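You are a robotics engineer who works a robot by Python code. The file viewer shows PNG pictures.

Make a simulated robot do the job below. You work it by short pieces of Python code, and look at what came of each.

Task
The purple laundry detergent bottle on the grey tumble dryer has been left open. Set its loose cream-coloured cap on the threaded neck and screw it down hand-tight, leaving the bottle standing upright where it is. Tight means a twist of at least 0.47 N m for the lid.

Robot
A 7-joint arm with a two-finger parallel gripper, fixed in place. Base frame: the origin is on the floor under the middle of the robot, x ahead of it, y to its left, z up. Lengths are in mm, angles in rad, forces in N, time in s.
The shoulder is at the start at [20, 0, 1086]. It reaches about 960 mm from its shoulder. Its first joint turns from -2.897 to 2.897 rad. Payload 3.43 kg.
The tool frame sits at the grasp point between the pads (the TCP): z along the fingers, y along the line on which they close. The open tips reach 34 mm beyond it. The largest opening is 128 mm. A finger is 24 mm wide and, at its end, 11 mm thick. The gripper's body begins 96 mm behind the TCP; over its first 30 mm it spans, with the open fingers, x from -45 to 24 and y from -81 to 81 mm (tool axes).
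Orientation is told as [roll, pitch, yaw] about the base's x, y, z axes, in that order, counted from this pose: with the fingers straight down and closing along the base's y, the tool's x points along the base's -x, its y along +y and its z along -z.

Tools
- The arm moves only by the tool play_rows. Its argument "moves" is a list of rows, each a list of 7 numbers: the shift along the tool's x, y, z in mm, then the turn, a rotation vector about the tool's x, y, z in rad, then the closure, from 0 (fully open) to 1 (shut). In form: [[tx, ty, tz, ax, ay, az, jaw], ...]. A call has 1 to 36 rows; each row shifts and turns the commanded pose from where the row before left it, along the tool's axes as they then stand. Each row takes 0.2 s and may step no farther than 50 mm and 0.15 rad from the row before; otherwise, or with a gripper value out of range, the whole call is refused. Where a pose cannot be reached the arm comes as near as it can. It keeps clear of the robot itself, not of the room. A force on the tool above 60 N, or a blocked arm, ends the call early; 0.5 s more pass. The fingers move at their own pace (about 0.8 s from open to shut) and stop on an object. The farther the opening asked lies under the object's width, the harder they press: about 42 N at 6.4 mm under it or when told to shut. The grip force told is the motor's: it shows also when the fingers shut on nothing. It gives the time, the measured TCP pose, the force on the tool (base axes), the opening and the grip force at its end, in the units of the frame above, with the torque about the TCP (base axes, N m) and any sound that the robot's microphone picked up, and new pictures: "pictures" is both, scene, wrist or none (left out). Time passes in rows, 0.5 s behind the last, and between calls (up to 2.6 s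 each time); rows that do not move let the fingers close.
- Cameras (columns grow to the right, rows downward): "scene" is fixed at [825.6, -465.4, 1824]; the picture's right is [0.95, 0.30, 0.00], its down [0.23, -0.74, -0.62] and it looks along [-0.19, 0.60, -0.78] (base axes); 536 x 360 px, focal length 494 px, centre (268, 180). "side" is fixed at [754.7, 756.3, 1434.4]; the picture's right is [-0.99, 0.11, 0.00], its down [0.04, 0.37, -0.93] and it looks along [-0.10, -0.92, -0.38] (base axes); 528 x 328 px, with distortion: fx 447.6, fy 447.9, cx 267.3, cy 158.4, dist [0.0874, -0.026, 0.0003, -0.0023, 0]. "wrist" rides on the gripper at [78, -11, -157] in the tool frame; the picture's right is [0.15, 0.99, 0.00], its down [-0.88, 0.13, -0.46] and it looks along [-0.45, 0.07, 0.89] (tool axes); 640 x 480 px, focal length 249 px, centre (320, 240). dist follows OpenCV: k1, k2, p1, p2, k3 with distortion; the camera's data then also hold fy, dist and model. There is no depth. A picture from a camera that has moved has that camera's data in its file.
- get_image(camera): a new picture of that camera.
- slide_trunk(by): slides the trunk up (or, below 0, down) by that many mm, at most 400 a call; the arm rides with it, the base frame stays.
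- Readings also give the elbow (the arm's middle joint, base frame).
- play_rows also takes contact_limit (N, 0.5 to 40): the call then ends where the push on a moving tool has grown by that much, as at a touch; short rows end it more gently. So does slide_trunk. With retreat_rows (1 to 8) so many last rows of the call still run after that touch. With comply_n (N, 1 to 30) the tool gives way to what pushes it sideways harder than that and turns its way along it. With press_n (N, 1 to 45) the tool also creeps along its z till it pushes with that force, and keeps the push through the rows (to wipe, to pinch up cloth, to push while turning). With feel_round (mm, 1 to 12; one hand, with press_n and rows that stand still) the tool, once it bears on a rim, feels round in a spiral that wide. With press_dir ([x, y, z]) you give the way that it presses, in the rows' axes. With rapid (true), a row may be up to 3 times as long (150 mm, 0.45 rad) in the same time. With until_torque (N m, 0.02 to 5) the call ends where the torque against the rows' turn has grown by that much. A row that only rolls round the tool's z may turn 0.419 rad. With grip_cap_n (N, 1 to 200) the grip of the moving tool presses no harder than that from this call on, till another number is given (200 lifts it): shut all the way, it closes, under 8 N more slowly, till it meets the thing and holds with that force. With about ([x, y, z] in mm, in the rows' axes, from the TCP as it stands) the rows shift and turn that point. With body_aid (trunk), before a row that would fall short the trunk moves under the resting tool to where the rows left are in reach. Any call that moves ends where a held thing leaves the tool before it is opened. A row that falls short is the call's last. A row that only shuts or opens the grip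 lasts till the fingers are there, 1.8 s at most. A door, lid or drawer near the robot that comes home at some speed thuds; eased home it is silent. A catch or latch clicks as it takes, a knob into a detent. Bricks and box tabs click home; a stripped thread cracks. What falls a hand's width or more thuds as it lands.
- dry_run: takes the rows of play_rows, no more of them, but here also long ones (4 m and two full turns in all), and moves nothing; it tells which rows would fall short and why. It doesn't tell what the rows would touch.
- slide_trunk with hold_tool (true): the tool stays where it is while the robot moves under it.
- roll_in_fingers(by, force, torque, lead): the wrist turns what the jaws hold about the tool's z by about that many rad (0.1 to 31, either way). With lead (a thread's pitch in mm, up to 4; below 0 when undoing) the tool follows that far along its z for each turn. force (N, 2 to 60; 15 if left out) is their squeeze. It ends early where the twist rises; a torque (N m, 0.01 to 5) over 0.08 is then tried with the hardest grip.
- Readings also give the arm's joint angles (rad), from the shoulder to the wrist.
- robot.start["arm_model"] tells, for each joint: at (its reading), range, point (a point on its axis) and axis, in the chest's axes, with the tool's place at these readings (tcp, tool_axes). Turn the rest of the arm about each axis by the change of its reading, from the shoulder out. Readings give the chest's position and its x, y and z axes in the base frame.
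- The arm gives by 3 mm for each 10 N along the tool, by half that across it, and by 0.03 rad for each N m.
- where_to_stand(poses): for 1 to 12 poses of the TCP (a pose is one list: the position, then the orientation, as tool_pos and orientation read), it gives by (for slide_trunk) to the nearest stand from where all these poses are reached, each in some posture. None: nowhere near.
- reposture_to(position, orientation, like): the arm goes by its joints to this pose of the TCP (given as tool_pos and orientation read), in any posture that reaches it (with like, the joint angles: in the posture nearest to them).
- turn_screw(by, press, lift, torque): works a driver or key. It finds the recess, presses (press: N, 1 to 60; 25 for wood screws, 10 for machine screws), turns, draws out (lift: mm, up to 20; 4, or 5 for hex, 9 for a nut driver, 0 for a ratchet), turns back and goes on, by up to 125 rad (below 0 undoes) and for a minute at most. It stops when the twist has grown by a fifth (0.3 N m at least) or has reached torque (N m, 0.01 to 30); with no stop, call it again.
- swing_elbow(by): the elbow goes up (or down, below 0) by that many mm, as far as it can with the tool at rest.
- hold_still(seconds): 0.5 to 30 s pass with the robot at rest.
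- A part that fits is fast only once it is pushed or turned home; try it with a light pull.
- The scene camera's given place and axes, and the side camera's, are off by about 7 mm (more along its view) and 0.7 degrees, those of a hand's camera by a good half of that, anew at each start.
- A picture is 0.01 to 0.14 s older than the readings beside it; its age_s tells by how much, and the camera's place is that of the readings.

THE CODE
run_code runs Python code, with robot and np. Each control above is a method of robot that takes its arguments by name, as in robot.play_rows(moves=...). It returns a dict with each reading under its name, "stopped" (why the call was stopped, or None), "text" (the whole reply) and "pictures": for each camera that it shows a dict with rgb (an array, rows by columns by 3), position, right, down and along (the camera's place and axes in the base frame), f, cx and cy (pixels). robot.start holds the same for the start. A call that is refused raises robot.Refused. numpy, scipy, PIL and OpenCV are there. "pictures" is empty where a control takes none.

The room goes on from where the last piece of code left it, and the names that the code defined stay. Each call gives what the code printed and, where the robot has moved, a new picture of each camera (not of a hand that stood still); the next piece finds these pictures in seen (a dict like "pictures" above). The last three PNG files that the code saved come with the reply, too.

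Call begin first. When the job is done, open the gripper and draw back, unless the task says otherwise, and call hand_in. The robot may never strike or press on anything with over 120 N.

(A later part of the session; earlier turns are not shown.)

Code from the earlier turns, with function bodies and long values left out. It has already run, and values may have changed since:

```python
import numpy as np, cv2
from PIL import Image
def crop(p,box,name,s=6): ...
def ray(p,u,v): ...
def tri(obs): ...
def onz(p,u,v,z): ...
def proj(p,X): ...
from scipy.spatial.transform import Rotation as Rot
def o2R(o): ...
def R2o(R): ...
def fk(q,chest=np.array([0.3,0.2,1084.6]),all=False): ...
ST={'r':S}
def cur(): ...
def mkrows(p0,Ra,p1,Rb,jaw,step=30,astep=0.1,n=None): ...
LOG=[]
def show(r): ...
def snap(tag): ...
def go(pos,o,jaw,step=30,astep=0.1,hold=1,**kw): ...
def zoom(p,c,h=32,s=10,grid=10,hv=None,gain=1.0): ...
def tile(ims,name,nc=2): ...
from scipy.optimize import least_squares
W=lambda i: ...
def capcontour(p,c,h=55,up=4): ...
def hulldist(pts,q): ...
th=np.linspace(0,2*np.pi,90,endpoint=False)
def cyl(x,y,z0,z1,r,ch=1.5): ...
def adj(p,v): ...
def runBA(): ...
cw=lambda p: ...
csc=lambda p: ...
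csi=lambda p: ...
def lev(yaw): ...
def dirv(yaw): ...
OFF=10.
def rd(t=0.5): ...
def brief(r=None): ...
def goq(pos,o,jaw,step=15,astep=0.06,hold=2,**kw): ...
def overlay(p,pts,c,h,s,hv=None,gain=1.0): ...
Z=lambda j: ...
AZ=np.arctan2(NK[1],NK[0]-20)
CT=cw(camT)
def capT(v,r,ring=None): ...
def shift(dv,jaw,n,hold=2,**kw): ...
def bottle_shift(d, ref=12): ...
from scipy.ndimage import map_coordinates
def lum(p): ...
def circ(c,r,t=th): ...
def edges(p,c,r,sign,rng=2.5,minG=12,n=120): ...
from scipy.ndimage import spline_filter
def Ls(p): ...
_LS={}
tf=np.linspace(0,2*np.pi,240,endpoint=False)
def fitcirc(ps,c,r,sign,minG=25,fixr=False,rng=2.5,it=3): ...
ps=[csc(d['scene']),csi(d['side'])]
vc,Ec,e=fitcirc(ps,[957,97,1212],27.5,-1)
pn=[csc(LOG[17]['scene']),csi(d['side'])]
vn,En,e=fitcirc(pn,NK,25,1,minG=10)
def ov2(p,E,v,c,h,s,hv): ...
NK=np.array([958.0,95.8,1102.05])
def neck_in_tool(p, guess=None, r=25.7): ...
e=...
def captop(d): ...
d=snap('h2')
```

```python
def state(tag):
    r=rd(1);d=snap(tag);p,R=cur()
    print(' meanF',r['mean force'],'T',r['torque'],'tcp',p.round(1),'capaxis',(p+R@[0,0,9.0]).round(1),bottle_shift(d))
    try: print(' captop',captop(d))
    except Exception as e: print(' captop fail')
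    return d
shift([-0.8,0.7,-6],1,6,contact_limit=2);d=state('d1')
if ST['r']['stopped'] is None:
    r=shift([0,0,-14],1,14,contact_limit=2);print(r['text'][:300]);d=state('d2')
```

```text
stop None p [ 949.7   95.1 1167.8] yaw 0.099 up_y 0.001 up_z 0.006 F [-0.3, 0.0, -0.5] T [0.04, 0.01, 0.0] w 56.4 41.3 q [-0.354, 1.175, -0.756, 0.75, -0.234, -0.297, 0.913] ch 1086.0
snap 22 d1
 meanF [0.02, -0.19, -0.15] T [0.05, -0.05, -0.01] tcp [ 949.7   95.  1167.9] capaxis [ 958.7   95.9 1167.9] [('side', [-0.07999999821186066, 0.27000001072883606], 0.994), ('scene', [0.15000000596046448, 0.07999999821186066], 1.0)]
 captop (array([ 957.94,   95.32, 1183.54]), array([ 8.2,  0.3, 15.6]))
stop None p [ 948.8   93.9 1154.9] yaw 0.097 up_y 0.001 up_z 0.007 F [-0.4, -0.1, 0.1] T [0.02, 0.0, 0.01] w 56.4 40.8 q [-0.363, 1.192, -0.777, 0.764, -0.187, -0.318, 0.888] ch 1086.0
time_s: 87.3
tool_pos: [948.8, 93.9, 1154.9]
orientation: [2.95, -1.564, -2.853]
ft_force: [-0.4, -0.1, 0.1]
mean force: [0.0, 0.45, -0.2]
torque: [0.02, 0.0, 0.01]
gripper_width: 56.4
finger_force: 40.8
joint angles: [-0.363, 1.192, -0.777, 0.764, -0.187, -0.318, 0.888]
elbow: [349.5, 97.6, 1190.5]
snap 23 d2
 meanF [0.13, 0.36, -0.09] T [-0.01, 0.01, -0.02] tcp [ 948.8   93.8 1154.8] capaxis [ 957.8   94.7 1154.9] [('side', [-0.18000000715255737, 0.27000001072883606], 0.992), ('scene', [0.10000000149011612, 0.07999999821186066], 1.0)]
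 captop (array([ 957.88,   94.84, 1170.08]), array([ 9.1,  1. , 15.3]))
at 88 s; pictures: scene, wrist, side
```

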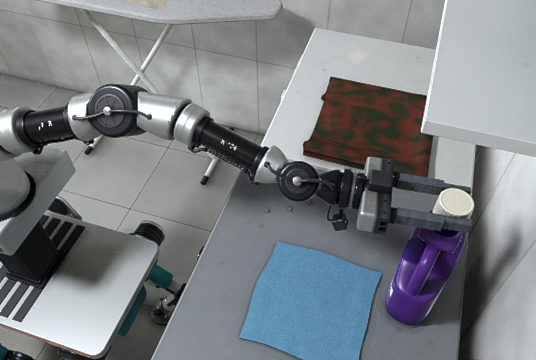

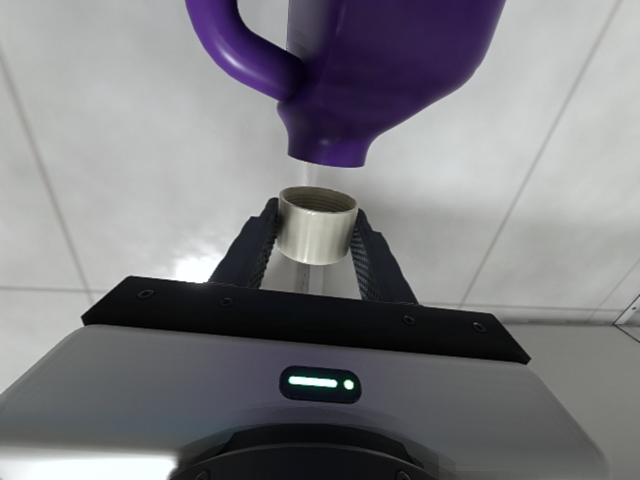

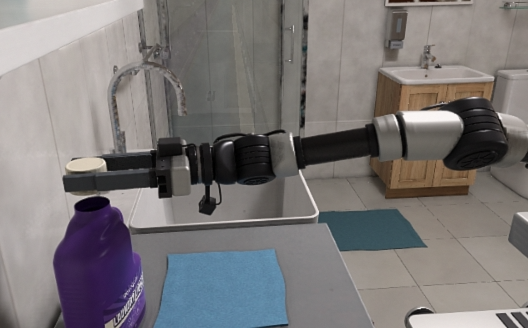

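```python
r=shift([0,0.8,-12],1,12,contact_limit=3);print(r['text'][:200]);d=state('d3')
if r['stopped'] is None:
    r=shift([0,0,-12],1,12,contact_limit=3);print(r['text'][:200]);d=state('d4')
Image.fromarray(zoom(d['wrist'],(320,205),h=70,s=7,hv=70)).save('a.png')
```

```text
stop stopped in row 12: the force on the tool changed by as much as was asked; the commanded pose now lies on the row's line, as far along as the tool got p [ 946.7   96.4 1145.8] yaw 0.095 up_y 0.000 up_z 0.002 F [-0.6, -2.7, 0.1] T [-0.04, 0.0, 0.0] w 56.4 40.9 q [-0.384, 1.215, -0.826, 0.778, -0.154, -0.332, 0.908] ch 1085.5
time_s: 91.1
tool_pos: [946.7, 96.4, 1145.8]
orientation: [3.068, -1.569, -2.973]
ft_force: [-0.6, -2.7, 0.1]
torque: [-0.04, 0.0, 0.0]
gripper_width: 56.4
finger_force: 40.9
joint angles: [-0.384, 1.
snap 24 d3
 meanF [-0.59, -2.65, -0.7] T [-0.01, -0.01, 0.01] tcp [ 947.6   96.1 1145.9] capaxis [ 956.6   97.  1146. ] [('side', [-0.2199999988079071, 0.3400000035762787], 0.989), ('scene', [0.12999999523162842, 0.0], 0.999)]
 captop (array([ 957.2 ,   96.45, 1160.61]), array([ 9.6,  0.3, 14.7]))
at 92 s; pictures: scene, wrist, side, a.png
```

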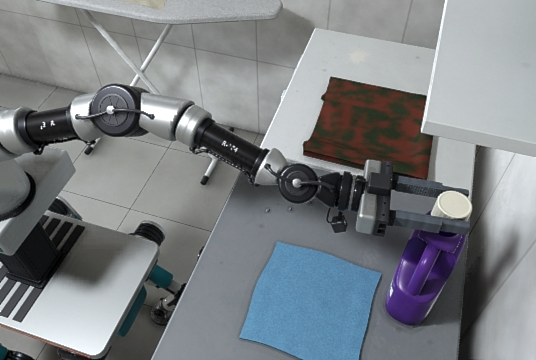

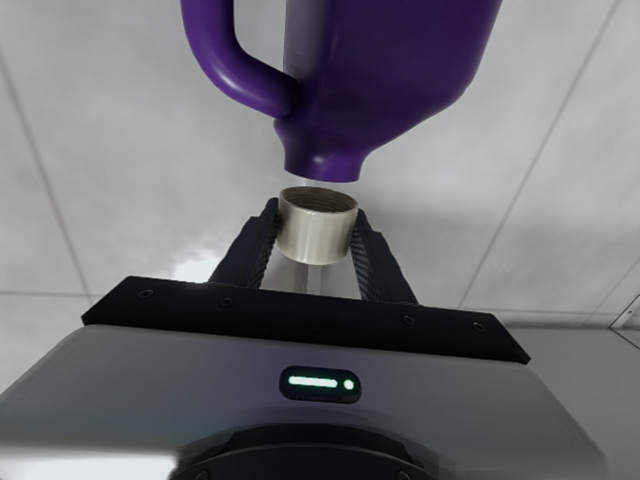

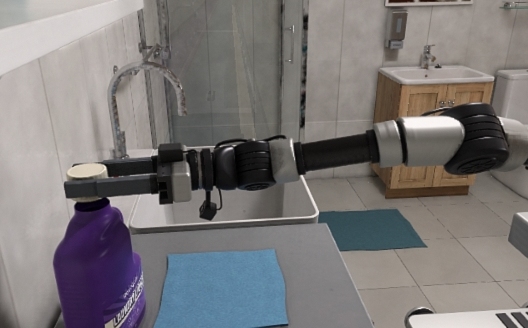

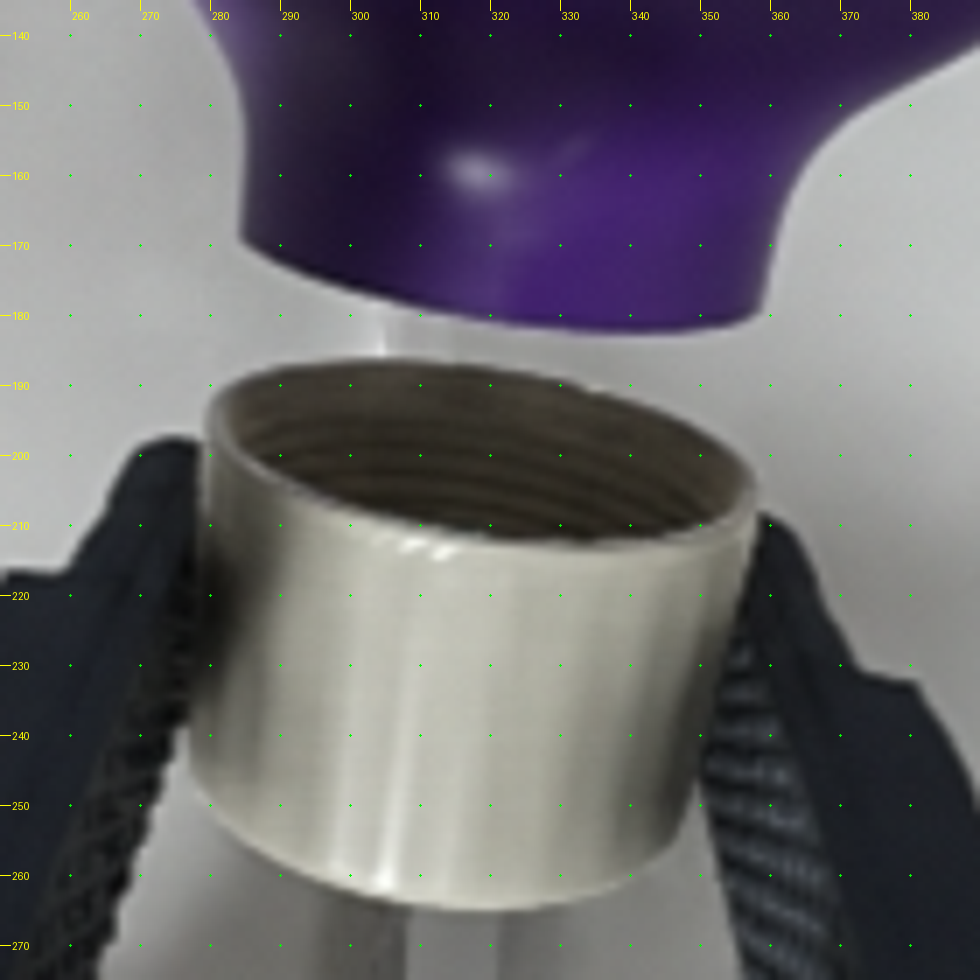

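```python
r=shift([0,-0.8,-8],1,8,contact_limit=6);d=state('d4')
if r['stopped'] is None:
    r=shift([0,0,-8],1,8,contact_limit=6);d=state('d5')
Image.fromarray(zoom(d['wrist'],(320,205),h=70,s=7,hv=70)).save('a.png')
```

```text
stop None p [ 947.7   94.6 1138.1] yaw 0.098 up_y 0.001 up_z 0.005 F [0.4, -0.3, 0.2] T [0.0, -0.02, 0.01] w 56.4 41.5 q [-0.384, 1.227, -0.831, 0.78, -0.133, -0.344, 0.897] ch 1085.6
snap 25 d4
 meanF [0.09, -0.23, -0.3] T [0.0, 0.0, 0.0] tcp [ 947.6   94.7 1138.1] capaxis [ 956.6   95.6 1138.1] [('side', [-0.27000001072883606, 0.3400000035762787], 0.989), ('scene', [0.11999999731779099, 0.07000000029802322], 0.999)]
 captop (array([ 957.9 ,   95.03, 1152.7 ]), array([10.3,  0.3, 14.6]))
stop None p [ 947.9   93.7 1130.6] yaw 0.097 up_y 0.001 up_z 0.006 F [0.0, -0.1, 0.4] T [0.01, 0.04, 0.0] w 56.4 40.7 q [-0.387, 1.237, -0.838, 0.784, -0.11, -0.353, 0.885] ch 1085.6
snap 26 d5
 meanF [-0.08, -0.12, -0.13] T [0.0, 0.0, -0.01] tcp [ 947.9   93.8 1130.6] capaxis [ 956.9   94.7 1130.7] [('side', [-0.2800000011920929, 0.3799999952316284], 0.988), ('scene', [0.11999999731779099, 0.05000000074505806], 0.999)]
 captop (array([ 957.93,   95.33, 1145.84]), array([10. ,  1.5, 15.2]))
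at 99 s; pictures: scene, wrist, side, a.png
```

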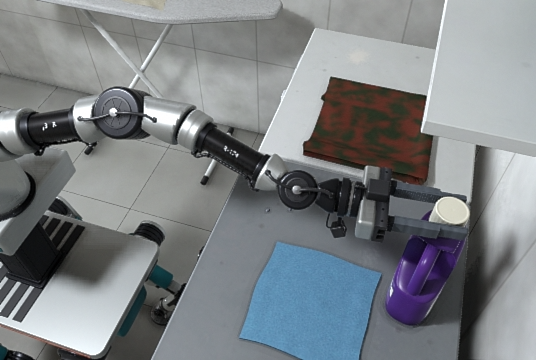

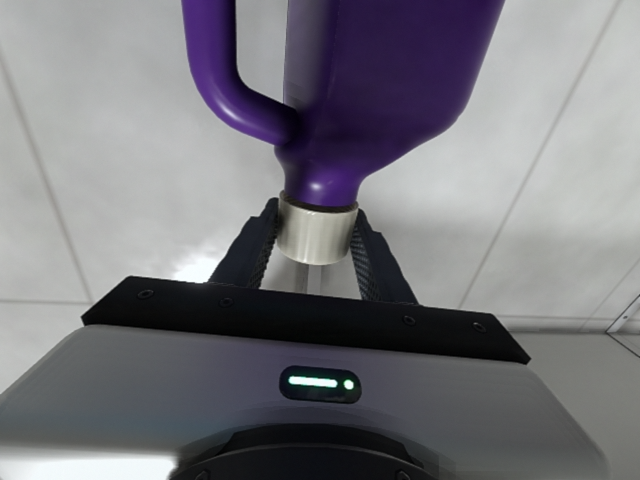

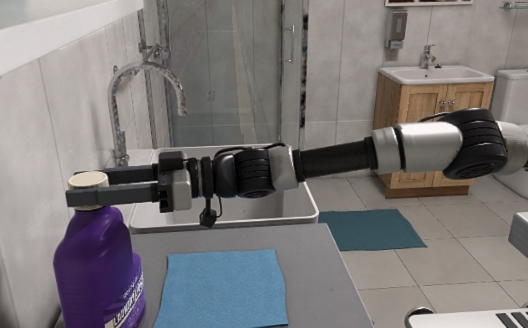

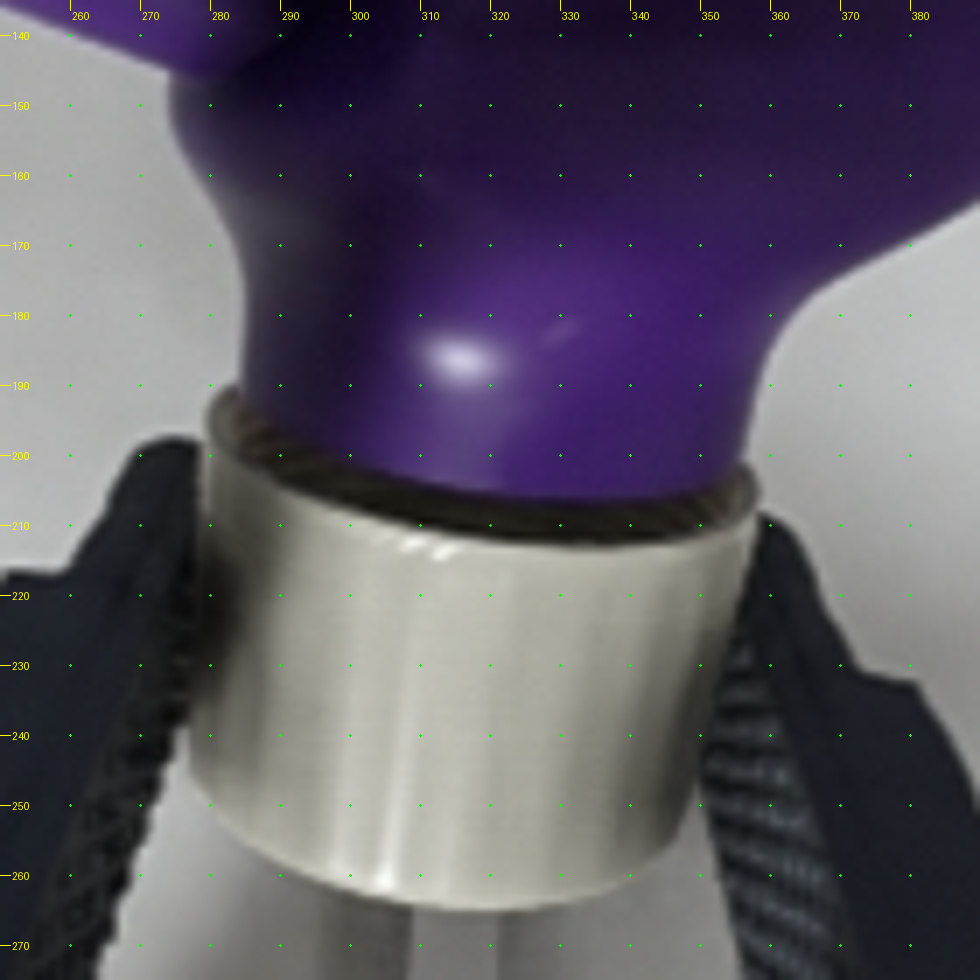

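```python
r=shift([0,0,-10],1,14,contact_limit=5);d=state('d6')
Image.fromarray(zoom(d['wrist'],(320,205),h=70,s=7,hv=70)).save('a.png')
```

```text
stop stopped in row 15: the force on the tool changed by as much as was asked; the commanded pose now lies on the row's line, as far along as the tool got p [ 948.8   95.4 1124. ] yaw 0.099 up_y -0.003 up_z 0.005 F [0.1, 0.8, 0.3] T [0.02, 0.02, -0.02] w 56.3 41.2 q [-0.389, 1.248, -0.843, 0.785, -0.091, -0.36, 0.869] ch 1085.5
snap 27 d6
 meanF [0.24, 0.19, 0.02] T [0.0, -0.01, -0.03] tcp [ 948.8   95.4 1124. ] capaxis [ 957.8   96.3 1124. ] [('side', [-0.9700000286102295, 0.4000000059604645], 0.988), ('scene', [0.6399999856948853, 0.23999999463558197], 0.998)]
 captop (array([ 958.1 ,   95.67, 1138.6 ]), array([ 9.3,  0.3, 14.6]))
at 103 s; pictures: scene, wrist, side, a.png
```

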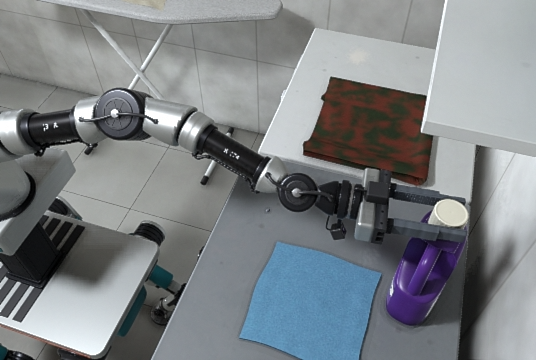

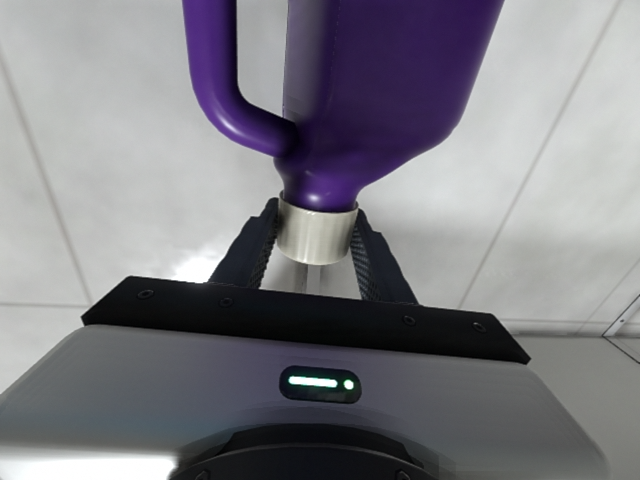

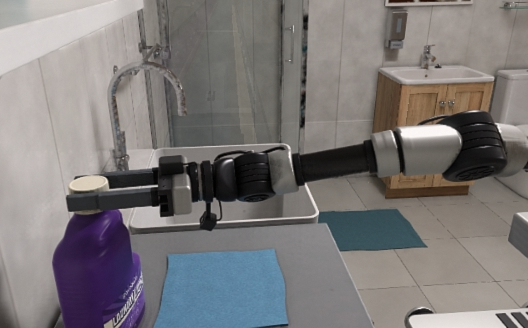

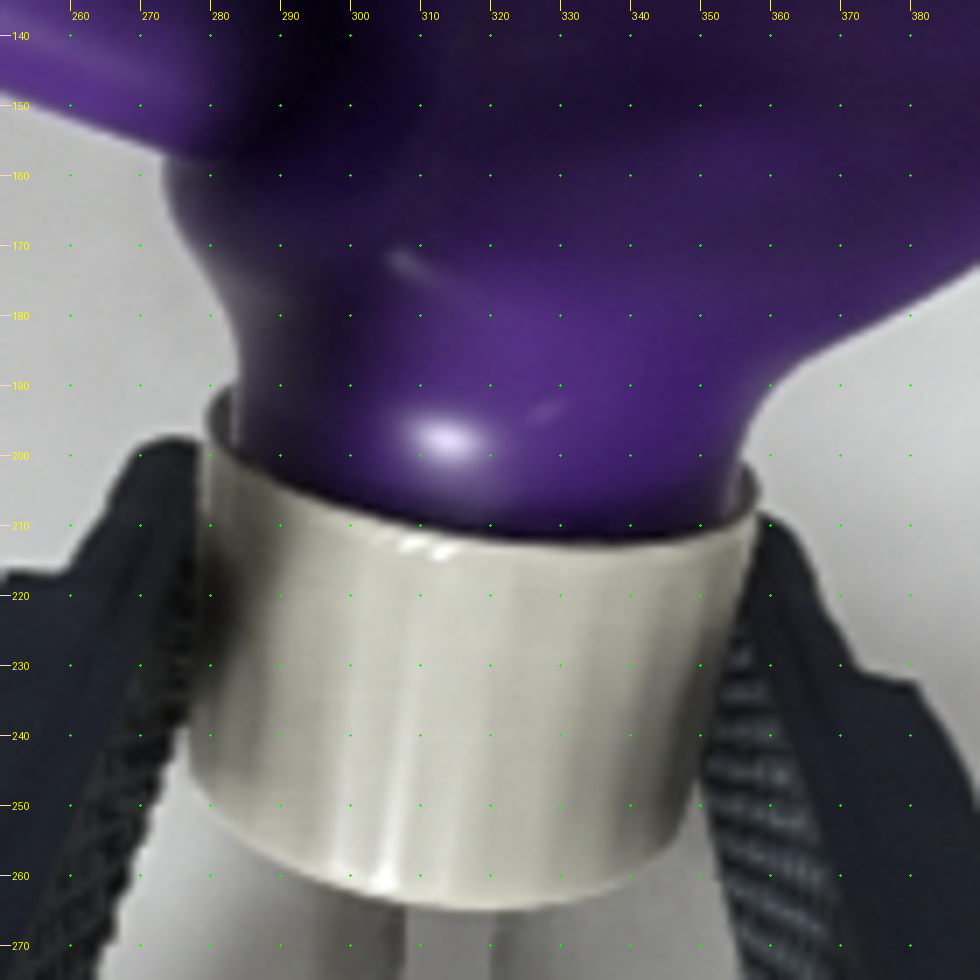

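```python
CO=9.3
def turnrows(a,n,jaw,c=CO):
    da=a/n;cv=np.array([0,0,c]);t=cv-Rot.from_rotvec([da,0,0]).as_matrix()@cv
    return [[float(t[0]),float(t[1]),float(t[2]),da,0,0,jaw]]*n
for a in (0.35,0.4,0.45,0.5,-0.35,-0.4,-0.45,-0.5):
    print(a,robot.dry_run(moves=turnrows(a,8,1))['text'][:130])
r=robot.play_rows(moves=[Z(1)]*4,press_n=6,press_dir=[1,0,0]);brief(r);print(r['text'])
r=robot.play_rows(moves=[[0,0,0,0.03,0,0,1]]*11+[Z(1)]*2,about=[0,0,CO],press_n=6,press_dir=[1,0,0],until_torque=0.3);brief(r);print(r['text'])
d=state('s1')
```

```text
0.35 every row is in reach
0.4 every row is in reach
0.45 every row is in reach
0.5 would fall short: row 8 (row 8: the arm is stretched; short by 1.0 mm and 0.07 rad; no clear posture reaches the last pose from he
-0.35 every row is in reach
-0.4 every row is in reach
-0.45 every row is in reach
-0.5 would fall short: row 8 (row 8: the arm is stretched; short by 2.0 mm and 0.052 rad; no clear posture reaches the last pose from h
stop None p [ 948.6   95.5 1124. ] yaw 0.097 up_y -0.003 up_z 0.006 F [2.4, 0.0, 6.8] T [-0.03, 0.0, -0.01] w 56.3 41.2 q [-0.389, 1.251, -0.845, 0.782, -0.084, -0.36, 0.866] ch 1085.7
time_s: 103.9
tool_pos: [948.6, 95.5, 1124.0]
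orientation: [-2.659, -1.564, 2.756]
ft_force: [2.4, 0.0, 6.8]
mean force: [1.4, -0.7, 4.82]
torque: [-0.03, 0.0, -0.01]
gripper_width: 56.3
finger_force: 41.2
joint angles: [-0.389, 1.251, -0.845, 0.782, -0.084, -0.36, 0.866]
elbow: [354.1, 103.6, 1174.8]
joints allow a turn about the tool's z of: [5.585, -5.585]
trunk travel left (down, up): [-149.0, 175.0]
chest position: [-0.5, -1.2, 1085.7]
chest axes: [[1.0, 0.0, 0.0006], [0.0, 1.0, 0.0002], [-0.0006, -0.0002, 1.0]]
stop None p [ 948.8   97.9 1123.7] yaw -0.231 up_y -0.003 up_z 0.006 F [-1.3, -0.9, 6.0] T [-0.03, 0.07, 0.0] w 56.3 41.4 q [-0.48, 1.587, -1.824, 0.539, 0.745, 0.218, 1.037] ch 1085.9
time_s: 106.7
tool_pos: [948.8, 97.9, 1123.7]
orientation: [-2.729, -1.564, 2.498]
ft_force: [-1.3, -0.9, 6.0]
mean force: [-1.31, -0.37, 5.74]
torque: [-0.03, 0.07, 0.0]
gripper_width: 56.3
finger_force: 41.4
joint angles: [-0.48, 1.587, -1.824, 0.539, 0.745, 0.218, 1.037]
elbow: [356.5, 138.7, 1090.3]
joints allow a turn about the tool's z of: [2.094, -5.061]
trunk travel left (down, up): [-149.0, 175.0]
chest position: [-0.1, -0.5, 1085.9]
chest axes: [[1.0, 0.0, 0.0007], [0.0, 1.0, 0.0001], [-0.0007, -0.0001, 1.0]]
snap 28 s1
 meanF [-1.2, -0.82, 6.05] T [-0.01, 0.06, 0.02] tcp [ 948.7   97.9 1123.7] capaxis [ 957.5   95.8 1123.8] [('side', [-0.8500000238418579, 0.03999999910593033], 0.973), ('scene', [0.699999988079071, 0.1899999976158142], 0.999)]
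 captop (array([ 958.19,   95.65, 1138.4 ]), array([ 9.5, -2.3, 14.7]))
at 108 s; pictures: scene, wrist, side
```

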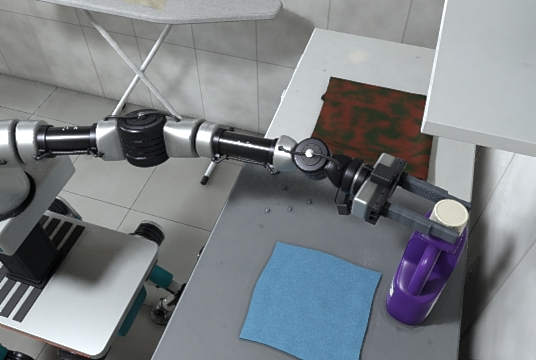

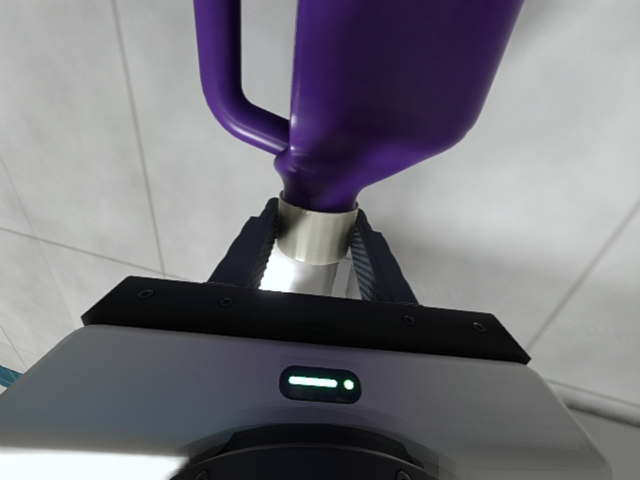

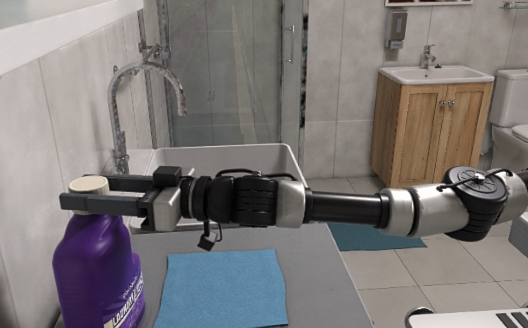

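```python
CC=np.array([958.1,95.5]);ZG=1124.0;TURN=[0.33];JO=0.38
def yawnow():
    p,R=cur();return np.arctan2(R[1,2],R[0,2])
def reset(y_to,zg,cc):
    r=robot.play_rows(moves=[Z(0.55),Z(0.5),Z(JO),Z(JO),Z(JO)]);ST['r']=r
    assert r['gripper_width']>72,r['text']
    a=yawnow()-y_to;n=int(np.ceil(abs(a)/0.06))
    r=robot.play_rows(moves=[[0,0,0,a/n,0,0,JO]]*n+[Z(JO)]*2,about=[0,0,CO]);ST['r']=r
    assert r['stopped'] is None,r['text']
    tgt=np.r_[cc,zg]-CO*dirv(y_to)
    for k in range(3):
        p,R=cur();e=tgt-p;rv=Rot.from_matrix(R.T@lev(y_to)).as_rotvec()
        if abs(R[:,1]@e)<0.5 and np.linalg.norm(e)<1.3 and np.linalg.norm(rv[1:])<0.008: break
        assert np.linalg.norm(e)<10
        t=R.T@e*0.8
        r=robot.play_rows(moves=[[*map(float,t),0,float(rv[1])*0.8,float(rv[2])*0.8,JO],Z(JO),Z(JO)]);ST['r']=r
    print('open  ',end='');brief()
def grip():
    r=robot.play_rows(moves=[Z(0.5),Z(0.53),Z(0.56),Z(0.6),Z(1),Z(1)]);print('grip  ',end='');brief(r);return r
def turn(a,press=6,ut=0.25,da=0.035):
    y0=yawnow();n=int(round(a/da))
    r=robot.play_rows(moves=[Z(1)]*3+[[0,0,0,a/n,0,0,1]]*n+[Z(1)]*2,about=[0,0,CO],press_n=press,press_dir=[1,0,0],until_torque=ut)
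    print('turn  ',end='');brief(r);TURN.append(y0-yawnow());print('  turned %.2f total %.2f'%(TURN[-1],sum(TURN)))
    for l in r['text'].split('\n'):
        if 'sound' in l or 'heard' in l: print(l)
    return r
reset(AZ+0.35,ZG,CC);d=snap('open');print(bottle_shift(d))
Image.fromarray(zoom(d['wrist'],(320,205),h=70,s=7,hv=70)).save('a.png')
grip();r=turn(0.7);d=state('s2')
```

```text
open  stop None p [ 949.9   90.9 1124.7] yaw 0.451 up_y -0.001 up_z -0.006 F [-0.2, 0.1, -0.1] T [0.01, 0.0, 0.04] w 79.2 0.0 q [-0.094, 1.292, -0.511, 0.508, -0.845, -0.621, 1.286] ch 1084.4
snap 29 open
[('side', [-1.2000000476837158, 0.20999999344348907], 0.987), ('scene', [0.5099999904632568, 0.5799999833106995], 0.983)]
grip  stop None p [ 948.9   91.  1125.4] yaw 0.457 up_y -0.001 up_z -0.006 F [-0.8, 2.2, 0.2] T [0.06, 0.01, 0.01] w 56.4 41.2 q [-0.093, 1.293, -0.511, 0.506, -0.846, -0.623, 1.29] ch 1084.4
turn  stop None p [ 948.5   95.5 1123.9] yaw -0.247 up_y -0.004 up_z 0.000 F [0.0, -0.6, 5.9] T [0.0, 0.36, 0.09] w 56.4 41.0 q [-0.457, 1.614, -1.977, 0.513, 0.962, 0.278, 0.967] ch 1084.4
  turned 0.70 total 1.03
snap 30 s2
 meanF [1.67, 0.02, 5.53] T [-0.04, 0.02, 0.01] tcp [ 948.4   95.6 1123.9] capaxis [ 957.1   93.4 1123.9] [('side', [-1.6100000143051147, -0.6800000071525574], 0.965), ('scene', [0.4300000071525574, 0.8799999952316284], 0.997)]
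 captop (array([ 959.1 ,   93.3 , 1138.04]), array([10.7, -2.3, 14.1]))
at 123 s; pictures: scene, wrist, side, a.png
```

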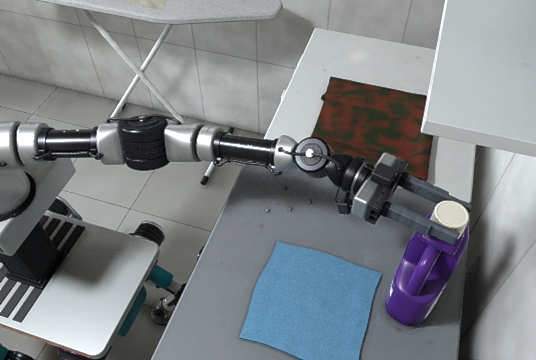

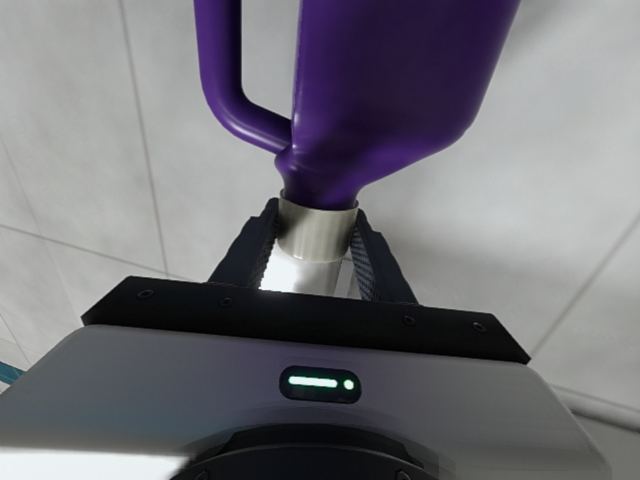

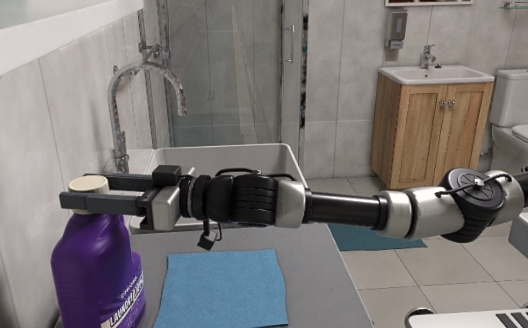

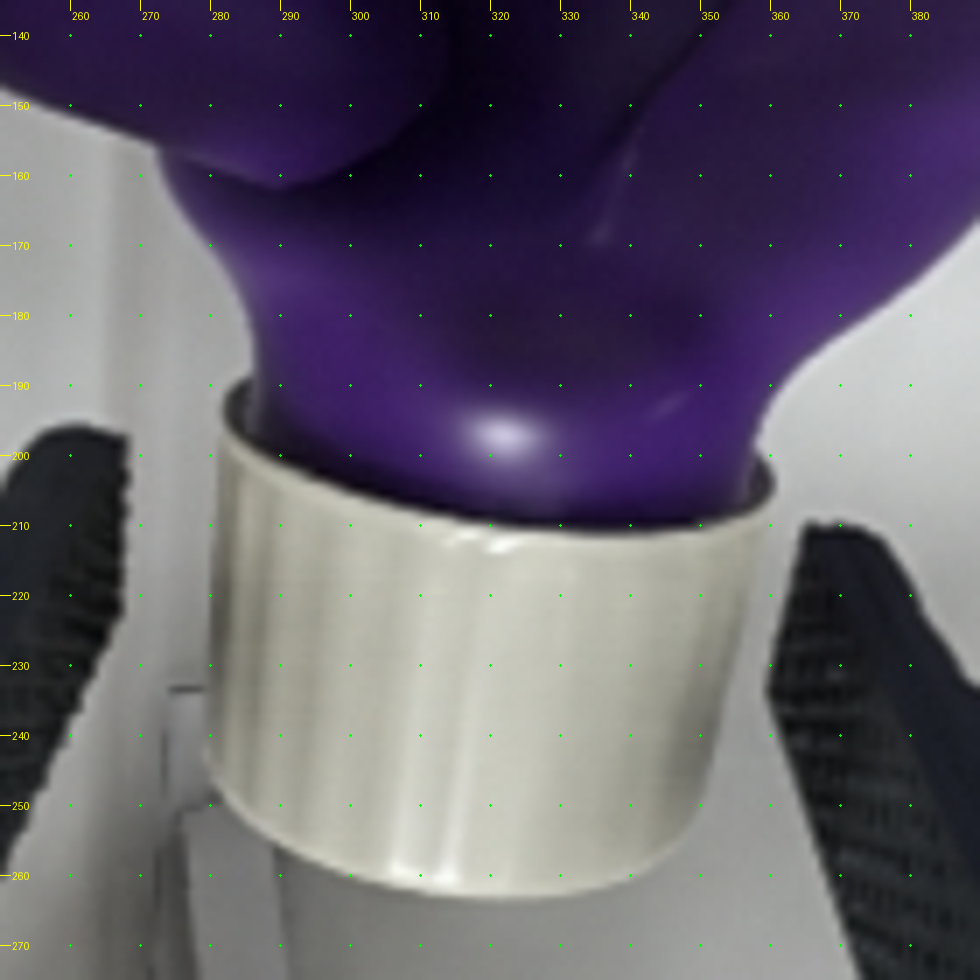

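```python
def capnow(g):
    a=csc(robot.get_image(camera='scene')['pictures']['scene']);b=csi(robot.get_image(camera='side')['pictures']['side'])
    v,E,e=fitcirc([a,b],g,27.9,-1,fixr=True,rng=2);return v[:3]
CTOP=np.array([959.1,93.3,1138.0]);HIST=[]
def reset(y_to):
    global CTOP
    r=robot.play_rows(moves=[Z(0.55),Z(0.5),Z(JO),Z(JO),Z(JO)]);ST['r']=r
    assert r['gripper_width']>72,r['text']
    a=yawnow()-y_to;n=int(np.ceil(abs(a)/0.06))
    r=robot.play_rows(moves=[[0,0,0,a/n,0,0,JO]]*n+[Z(JO)]*2,about=[0,0,CO]);ST['r']=r
    assert r['stopped'] is None,r['text']
    c=capnow(CTOP);assert np.linalg.norm(c-CTOP)<5,(c,CTOP)
    CTOP=c;HIST.append((round(sum(TURN),2),c.round(2).tolist()));print('cap',HIST[-1])
    tgt=c-[0,0,14.0]-CO*dirv(y_to)
    for k in range(3):
        p,R=cur();e=tgt-p;rv=Rot.from_matrix(R.T@lev(y_to)).as_rotvec()
        if abs(R[:,1]@e)<0.5 and np.linalg.norm(e)<1.3 and np.linalg.norm(rv[1:])<0.008: break
        assert np.linalg.norm(e)<10
        t=R.T@e*0.8
        r=robot.play_rows(moves=[[*map(float,t),0,float(rv[1])*0.8,float(rv[2])*0.8,JO],Z(JO),Z(JO)]);ST['r']=r
    print('open  ',end='');brief()
def stroke(a=0.7,press=6,ut=0.25,da=0.035,start=0.35):
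    global CTOP
    reset(AZ+start);grip();r=turn(a,press,ut,da);d=state('s');CTOP=captop(d)[0];return r,d
for k in range(2):
    r,d=stroke()
    if r['stopped'] or abs(ST['r']['torque'][2])>0.15: break
```

```text
cap (np.float64(1.03), [959.47, 93.14, 1138.14])
open  stop None p [ 951.3   90.6 1124.4] yaw 0.449 up_y -0.005 up_z 0.001 F [-0.6, -0.7, 0.1] T [0.0, -0.04, 0.01] w 79.7 0.1 q [-0.023, 1.286, -0.211, 0.473, -1.063, -0.55, 1.218] ch 1084.6
grip  stop None p [ 951.5   90.2 1124.3] yaw 0.446 up_y -0.003 up_z 0.001 F [-0.1, -0.8, -0.1] T [0.02, 0.0, -0.05] w 56.5 38.6 q [-0.023, 1.286, -0.211, 0.473, -1.063, -0.55, 1.22] ch 1084.6
turn  stop None p [ 951.7   94.9 1123.2] yaw -0.254 up_y -0.000 up_z 0.006 F [2.4, -0.7, 6.2] T [-0.22, 0.1, 0.03] w 56.5 38.5 q [-0.372, 1.34, -0.689, 0.468, 1.862, -0.36, -1.166] ch 1086.3
  turned 0.70 total 1.73
snap 31 s
 meanF [1.76, -1.48, 6.59] T [-0.23, 0.06, 0.01] tcp [ 951.8   94.9 1123.2] capaxis [ 960.5   92.6 1123.3] [('side', [-1.440000057220459, -0.6100000143051147], 0.974), ('scene', [0.3100000023841858, 0.7400000095367432], 0.997)]
 captop (array([ 958.81,   93.53, 1137.62]), array([ 7. , -1.4, 14.4]))
cap (np.float64(1.73), [959.41, 93.24, 1137.66])
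open  stop None p [ 950.2   87.6 1123.1] yaw 0.449 up_y 0.005 up_z -0.005 F [-0.7, 1.0, 0.4] T [0.0, 0.02, -0.05] w 79.3 0.1 q [-0.002, 1.269, -0.119, 0.511, -1.11, -0.541, 1.175] ch 1087.6
grip  stop None p [ 950.8   90.  1123.8] yaw 0.447 up_y 0.004 up_z -0.004 F [-0.6, 0.4, 0.2] T [-0.02, 0.01, 0.04] w 56.3 37.8 q [-0.002, 1.267, -0.117, 0.515, -1.107, -0.539, 1.171] ch 1087.6
turn  stop None p [ 949.7   94.8 1122.6] yaw -0.247 up_y 0.004 up_z 0.002 F [-0.9, -1.7, 5.3] T [0.11, -0.06, 0.08] w 56.3 38.6 q [-0.38, 1.325, -0.674, 0.508, 1.785, -0.353, -1.1] ch 1087.6
  turned 0.69 total 2.43
snap 32 s
 meanF [-0.75, -0.91, 5.14] T [0.11, -0.15, 0.07] tcp [ 949.7   94.8 1122.6] capaxis [ 958.4   92.6 1122.6] [('side', [-1.6399999856948853, -0.6299999952316284], 0.971), ('scene', [0.4099999964237213, 0.7699999809265137], 0.997)]
 captop (array([ 959.51,   93.45, 1137.08]), array([ 9.8, -1.3, 14.5]))
at 155 s; pictures: scene, wrist, side
```

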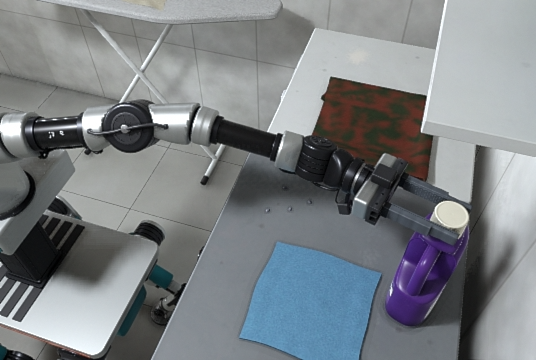

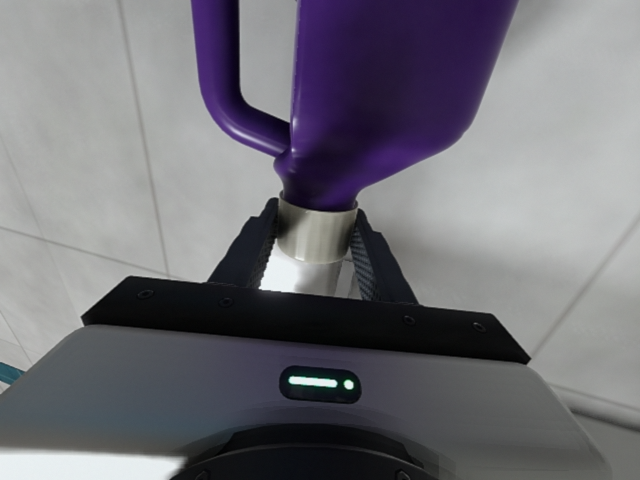

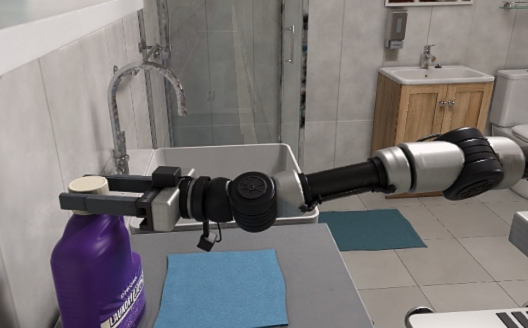

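```python
for k in range(3):
    r,d=stroke(press=12,ut=0.22)
    if r['stopped'] or abs(ST['r']['torque'][2])>0.17 or abs(bottle_shift(d)[1][1][0])>2: break
```

```text
cap (np.float64(2.43), [959.43, 93.27, 1137.13])
open  stop None p [ 949.7   88.3 1124.3] yaw 0.448 up_y 0.005 up_z -0.006 F [0.0, -0.4, -0.7] T [0.01, -0.01, -0.01] w 79.2 0.0 q [-0.01, 1.26, -0.157, 0.517, -1.089, -0.55, 1.192] ch 1084.4
grip  stop None p [ 949.6   88.8 1124.5] yaw 0.451 up_y 0.003 up_z -0.004 F [-0.7, 2.8, -0.1] T [-0.01, 0.04, 0.0] w 56.1 41.2 q [-0.009, 1.262, -0.157, 0.515, -1.093, -0.552, 1.194] ch 1084.4
turn  stop None p [ 948.4   96.3 1124. ] yaw -0.248 up_y 0.000 up_z 0.007 F [2.6, 2.4, 11.4] T [-0.12, -0.01, 0.09] w 56.1 40.9 q [-0.391, 1.323, -0.712, 0.518, 1.805, -0.342, -1.086] ch 1084.7
  turned 0.70 total 3.13
snap 33 s
 meanF [2.79, 1.75, 11.32] T [-0.09, -0.02, 0.08] tcp [ 948.3   96.3 1124. ] capaxis [ 957.    94.1 1124.1] [('side', [-1.8899999856948853, -0.699999988079071], 0.968), ('scene', [0.4000000059604645, 0.9700000286102295], 0.995)]
 captop (array([ 959.72,   92.77, 1136.82]), array([11.4, -3.5, 12.8]))
cap (np.float64(3.13), [959.87, 92.77, 1136.7])
open  stop None p [ 950.8   88.1 1124.1] yaw 0.443 up_y -0.001 up_z -0.001 F [0.0, 0.1, -0.5] T [0.02, -0.01, -0.03] w 79.0 0.0 q [0.016, 1.267, -0.047, 0.503, -1.166, -0.518, 1.161] ch 1084.9
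grip  stop None p [ 950.7   88.  1124.2] yaw 0.445 up_y 0.000 up_z 0.000 F [0.1, -0.6, 0.0] T [-0.01, -0.02, 0.01] w 56.8 39.1 q [0.016, 1.267, -0.047, 0.503, -1.166, -0.518, 1.161] ch 1084.9
turn  stop None p [ 949.9   94.5 1123.3] yaw -0.254 up_y -0.000 up_z 0.009 F [2.4, -0.5, 11.8] T [-0.06, -0.01, 0.03] w 56.8 38.6 q [-0.356, 1.323, -0.588, 0.48, 1.724, -0.384, -1.124] ch 1085.1
  turned 0.70 total 3.83
snap 34 s
 meanF [2.66, -0.18, 12.62] T [-0.07, -0.13, 0.0] tcp [ 949.8   94.6 1123.3] capaxis [ 958.5   92.3 1123.4] [('side', [-1.8700000047683716, -0.6800000071525574], 0.967), ('scene', [0.3700000047683716, 0.9100000262260437], 0.995)]
 captop (array([ 959.55,   92.74, 1136.36]), array([ 9.8, -1.9, 13.1]))
cap (np.float64(3.83), [959.94, 92.69, 1136.3])
open  stop None p [ 952.5   88.3 1122.8] yaw 0.455 up_y 0.005 up_z 0.003 F [-0.1, 0.5, 0.0] T [-0.02, 0.04, 0.02] w 79.8 0.0 q [-0.002, 1.309, -0.157, 0.428, -1.136, -0.541, 1.255] ch 1083.6
grip  stop None p [ 951.4   90.  1121.4] yaw 0.453 up_y 0.006 up_z 0.004 F [-1.2, 0.3, -0.4] T [-0.02, -0.02, -0.03] w 55.6 40.8 q [-0.003, 1.306, -0.155, 0.435, -1.131, -0.543, 1.244] ch 1083.6
turn  stop stopped in row 21: the torque grew by the amount asked; the commanded pose is now the measured one p [ 951.8   93.4 1122.8] yaw -0.123 up_y 0.006 up_z 0.008 F [1.3, 0.1, 2.0] T [0.0, -0.02, -0.09] w 55.6 41.3 q [-0.442, 1.326, -0.951, 0.653, 1.204, -0.164, -0.271] ch 1083.4
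  turned 0.58 total 4.40
snap 35 s
 meanF [0.89, 0.58, 2.31] T [0.01, 0.01, -0.1] tcp [ 951.8   93.4 1122.7] capaxis [ 960.7   92.3 1122.8] [('side', [-2.2899999618530273, -0.10999999940395355], 0.966), ('scene', [0.10000000149011612, 0.6399999856948853], 0.992)]
 captop (array([ 959.76,   92.83, 1135.84]), array([ 8. , -0.6, 13.1]))
at 202 s; pictures: scene, wrist, side
```

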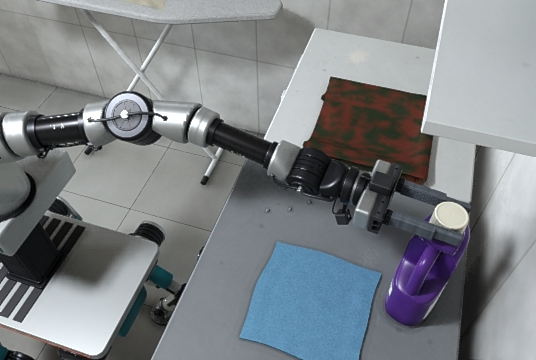

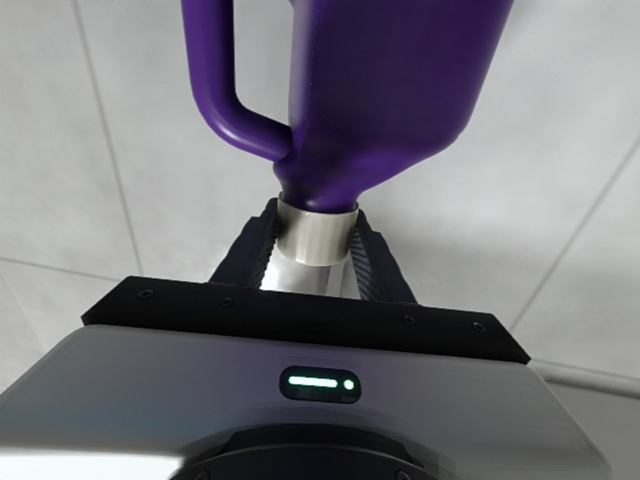

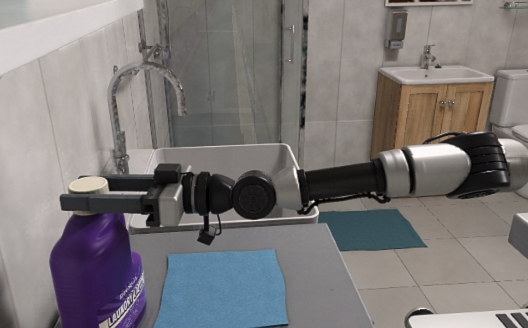

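```python
def twist(n=4):
    out=[]
    for k in range(n):
        r=rd(0.5);p,R=cur();F=np.array(r['mean force']);out.append(r['torque'][2]-np.cross(CO*1e-3*R[:,2],F)[2])
    return round(float(np.mean(out)),3),F.round(1).tolist()
def handle_shift(d,ref):
    out=[]
    for c,(x0,y0,x1,y1) in (('scene',(380,285,440,332)),('scene',(405,246,458,290)),('side',(45,250,90,320))):
        g=lambda p:(lambda a:cv2.GaussianBlur(((a[...,2]+a[...,0])/2-a[...,1])/(a.sum(2)+30),(0,0),1))(p['rgb'].astype(np.float32))[y0:y1,x0:x1].astype(np.float32)
        M=np.eye(2,3,dtype=np.float32)
        try: cc,M=cv2.findTransformECC(g(ref[c]),g(d[c]),M,cv2.MOTION_TRANSLATION);out.append([round(float(x),2) for x in M[:,2]])
        except Exception as e: out.append('fail')
    return out
for i in (32,34,35): print(i,handle_shift(LOG[i],LOG[17]))
reset(AZ+0.33);grip();print('zero',twist())
r=robot.play_rows(moves=[Z(1)]*10,press_n=25,press_dir=[1,0,0]);brief(r);print(twist())
ref=snap('pressed');print(handle_shift(ref,LOG[17]))
Y00=yawnow()
for k in range(3):
    r=robot.play_rows(moves=[[0,0,0,0.01,0,0,1]]*3+[Z(1)]*2,about=[0,0,CO],press_n=25,press_dir=[1,0,0]);brief(r)
    tw=twist(3);d=snap('t');print('  turned %.3f'%(Y00-yawnow()),tw,handle_shift(d,ref))
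    if tw[0]>0.5 or r['stopped']:break
```

```text
32 [[-0.13, 0.65], [0.51, 0.69], [-2.59, -0.4]]
34 [[-0.18, 0.8], [0.53, 0.76], [-3.05, -0.86]]
35 [[-0.6, 0.54], [0.44, 0.57], [-3.64, -1.39]]
cap (np.float64(4.4), [959.92, 92.56, 1136.08])
open  stop None p [ 951.4   89.1 1121.8] yaw 0.433 up_y 0.007 up_z 0.003 F [-0.3, -0.7, 1.0] T [0.01, 0.0, -0.01] w 79.7 0.1 q [-0.017, 1.265, -0.15, 0.524, -1.044, -0.534, 1.143] ch 1086.1
grip  stop None p [ 951.5   88.6 1121.9] yaw 0.430 up_y 0.004 up_z 0.003 F [1.3, -3.0, 0.2] T [-0.1, -0.07, -0.01] w 56.6 39.1 q [-0.017, 1.264, -0.15, 0.527, -1.04, -0.532, 1.138] ch 1086.1
zero (-0.023, [1.3, -2.4, -0.2])
stop None p [ 948.6   91.  1122.4] yaw 0.429 up_y -0.004 up_z 0.019 F [2.8, -3.4, 25.3] T [-0.25, 0.23, -0.11] w 56.3 38.6 q [-0.017, 1.267, -0.141, 0.532, -1.011, -0.539, 1.094] ch 1086.1
(-0.077, [2.6, -2.3, 24.3])
snap 36 pressed
[[-0.65, 0.25], [-2.46, 4.96], [-2.58, 0.42]]
stop None p [ 948.4   91.  1122.4] yaw 0.411 up_y -0.003 up_z 0.025 F [3.8, -2.7, 24.2] T [-0.21, -0.16, 0.06] w 56.3 37.9 q [-0.021, 1.25, -0.124, 0.571, -0.953, -0.529, 1.019] ch 1086.1
snap 37 t
  turned 0.022 (0.151, [3.9, -3.2, 24.8]) [[-0.63, -0.17], [-0.19, -0.33], [-0.2, -0.33]]
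stop None p [ 950.    89.7 1121.5] yaw 0.379 up_y -0.002 up_z 0.027 F [3.9, -3.4, 25.4] T [-0.13, -0.22, -0.02] w 56.3 38.6 q [-0.028, 1.234, -0.113, 0.606, -0.89, -0.506, 0.946] ch 1086.1
snap 38 t
  turned 0.053 (0.023, [3.3, -4.6, 24.6]) [[-1.41, -0.35], [-0.4, -0.6], [-0.53, -0.75]]
stop None p [ 949.6   90.  1121.2] yaw 0.356 up_y -0.001 up_z 0.028 F [2.0, -5.3, 25.3] T [-0.11, -0.29, 0.17] w 56.3 38.2 q [-0.038, 1.216, -0.105, 0.644, -0.815, -0.49, 0.866] ch 1086.1
snap 39 t
  turned 0.075 (0.178, [1.3, -5.0, 24.3]) [[-2.29, -0.93], [-1.04, -1.1], [-0.56, -0.9]]
at 223 s; pictures: scene, wrist, side
```

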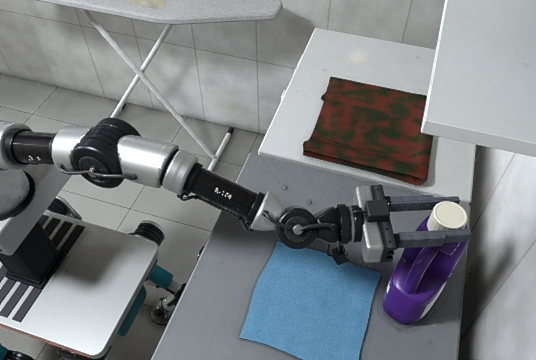

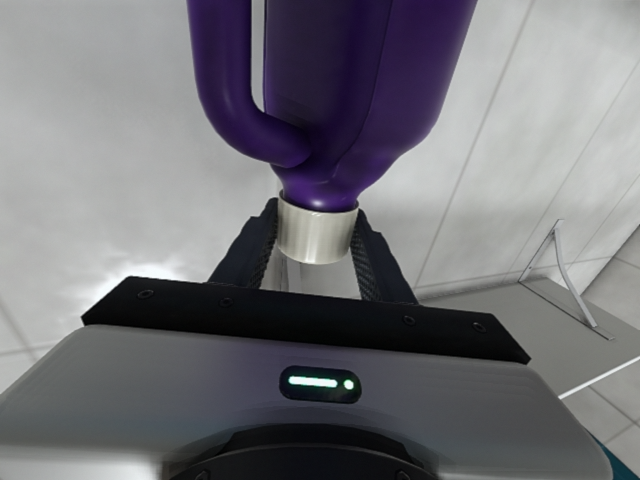

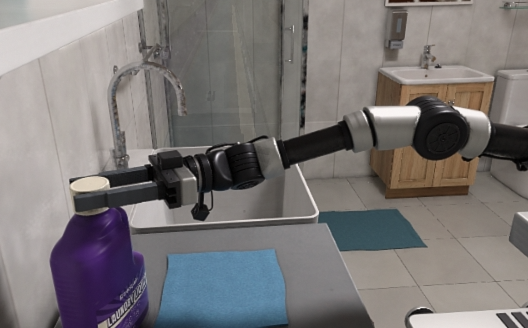

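```python
def purple(p):
    a=p['rgb'].astype(np.float32);return np.clip((120-a[...,1])/60,0,1)
def rowedges(p,rows=(20,50,80)):
    g=p['rgb'][...,1].astype(float);out=[]
    for v in rows:
        L=g[v-2:v+3].mean(0);e=[]
        for u in range(150,560):
            if (L[u]-85)*(L[u+1]-85)<0: e.append(round(u+0.5+(85-L[u])/(L[u+1]-L[u]),1))
        out.append([float(x) for x in e])
    return out
for i in (36,37,38,39):
    p,R=LOG[i]['pose'];print(i,round(np.arctan2(R[1,2],R[0,2]),3),rowedges(W(i)))
tile([zoom(W(36),(330,130),h=160,s=2,hv=130,grid=40),zoom(W(39),(330,130),h=160,s=2,hv=130,grid=40)],'a.png')
tile([zoom(LOG[i]['scene'],(425,270),h=55,s=5,hv=70,grid=20,gain=1.4) for i in (17,36,39)],'b.png',3)
tile([zoom(W(1),(345,60),h=70,s=5,hv=60,gain=1.4),zoom(W(2),(375,60),h=70,s=5,hv=60,gain=1.4),zoom(W(8),(300,110),h=70,s=5,hv=60,gain=1.4),zoom(W(11),(305,120),h=70,s=5,hv=60,gain=1.4)],'c.png')
```

```text
36 0.429 [[190.9, 252.8, 263.3, 466.9], [194.0, 252.6, 262.6, 456.9], [197.3, 252.3, 262.2, 446.5]]
37 0.407 [[190.4, 252.5, 263.8, 468.3], [193.5, 252.0, 263.2, 458.1], [196.9, 251.7, 262.5, 447.4]]
38 0.376 [[189.8, 251.6, 264.1, 468.9], [192.9, 251.5, 263.4, 458.6], [196.3, 251.2, 262.8, 447.7]]
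39 0.354 [[189.8, 251.5, 264.3, 468.4], [193.0, 251.4, 263.6, 457.6], [196.3, 251.1, 263.2, 447.6]]
at 223 s; pictures: a.png, b.png, c.png
```

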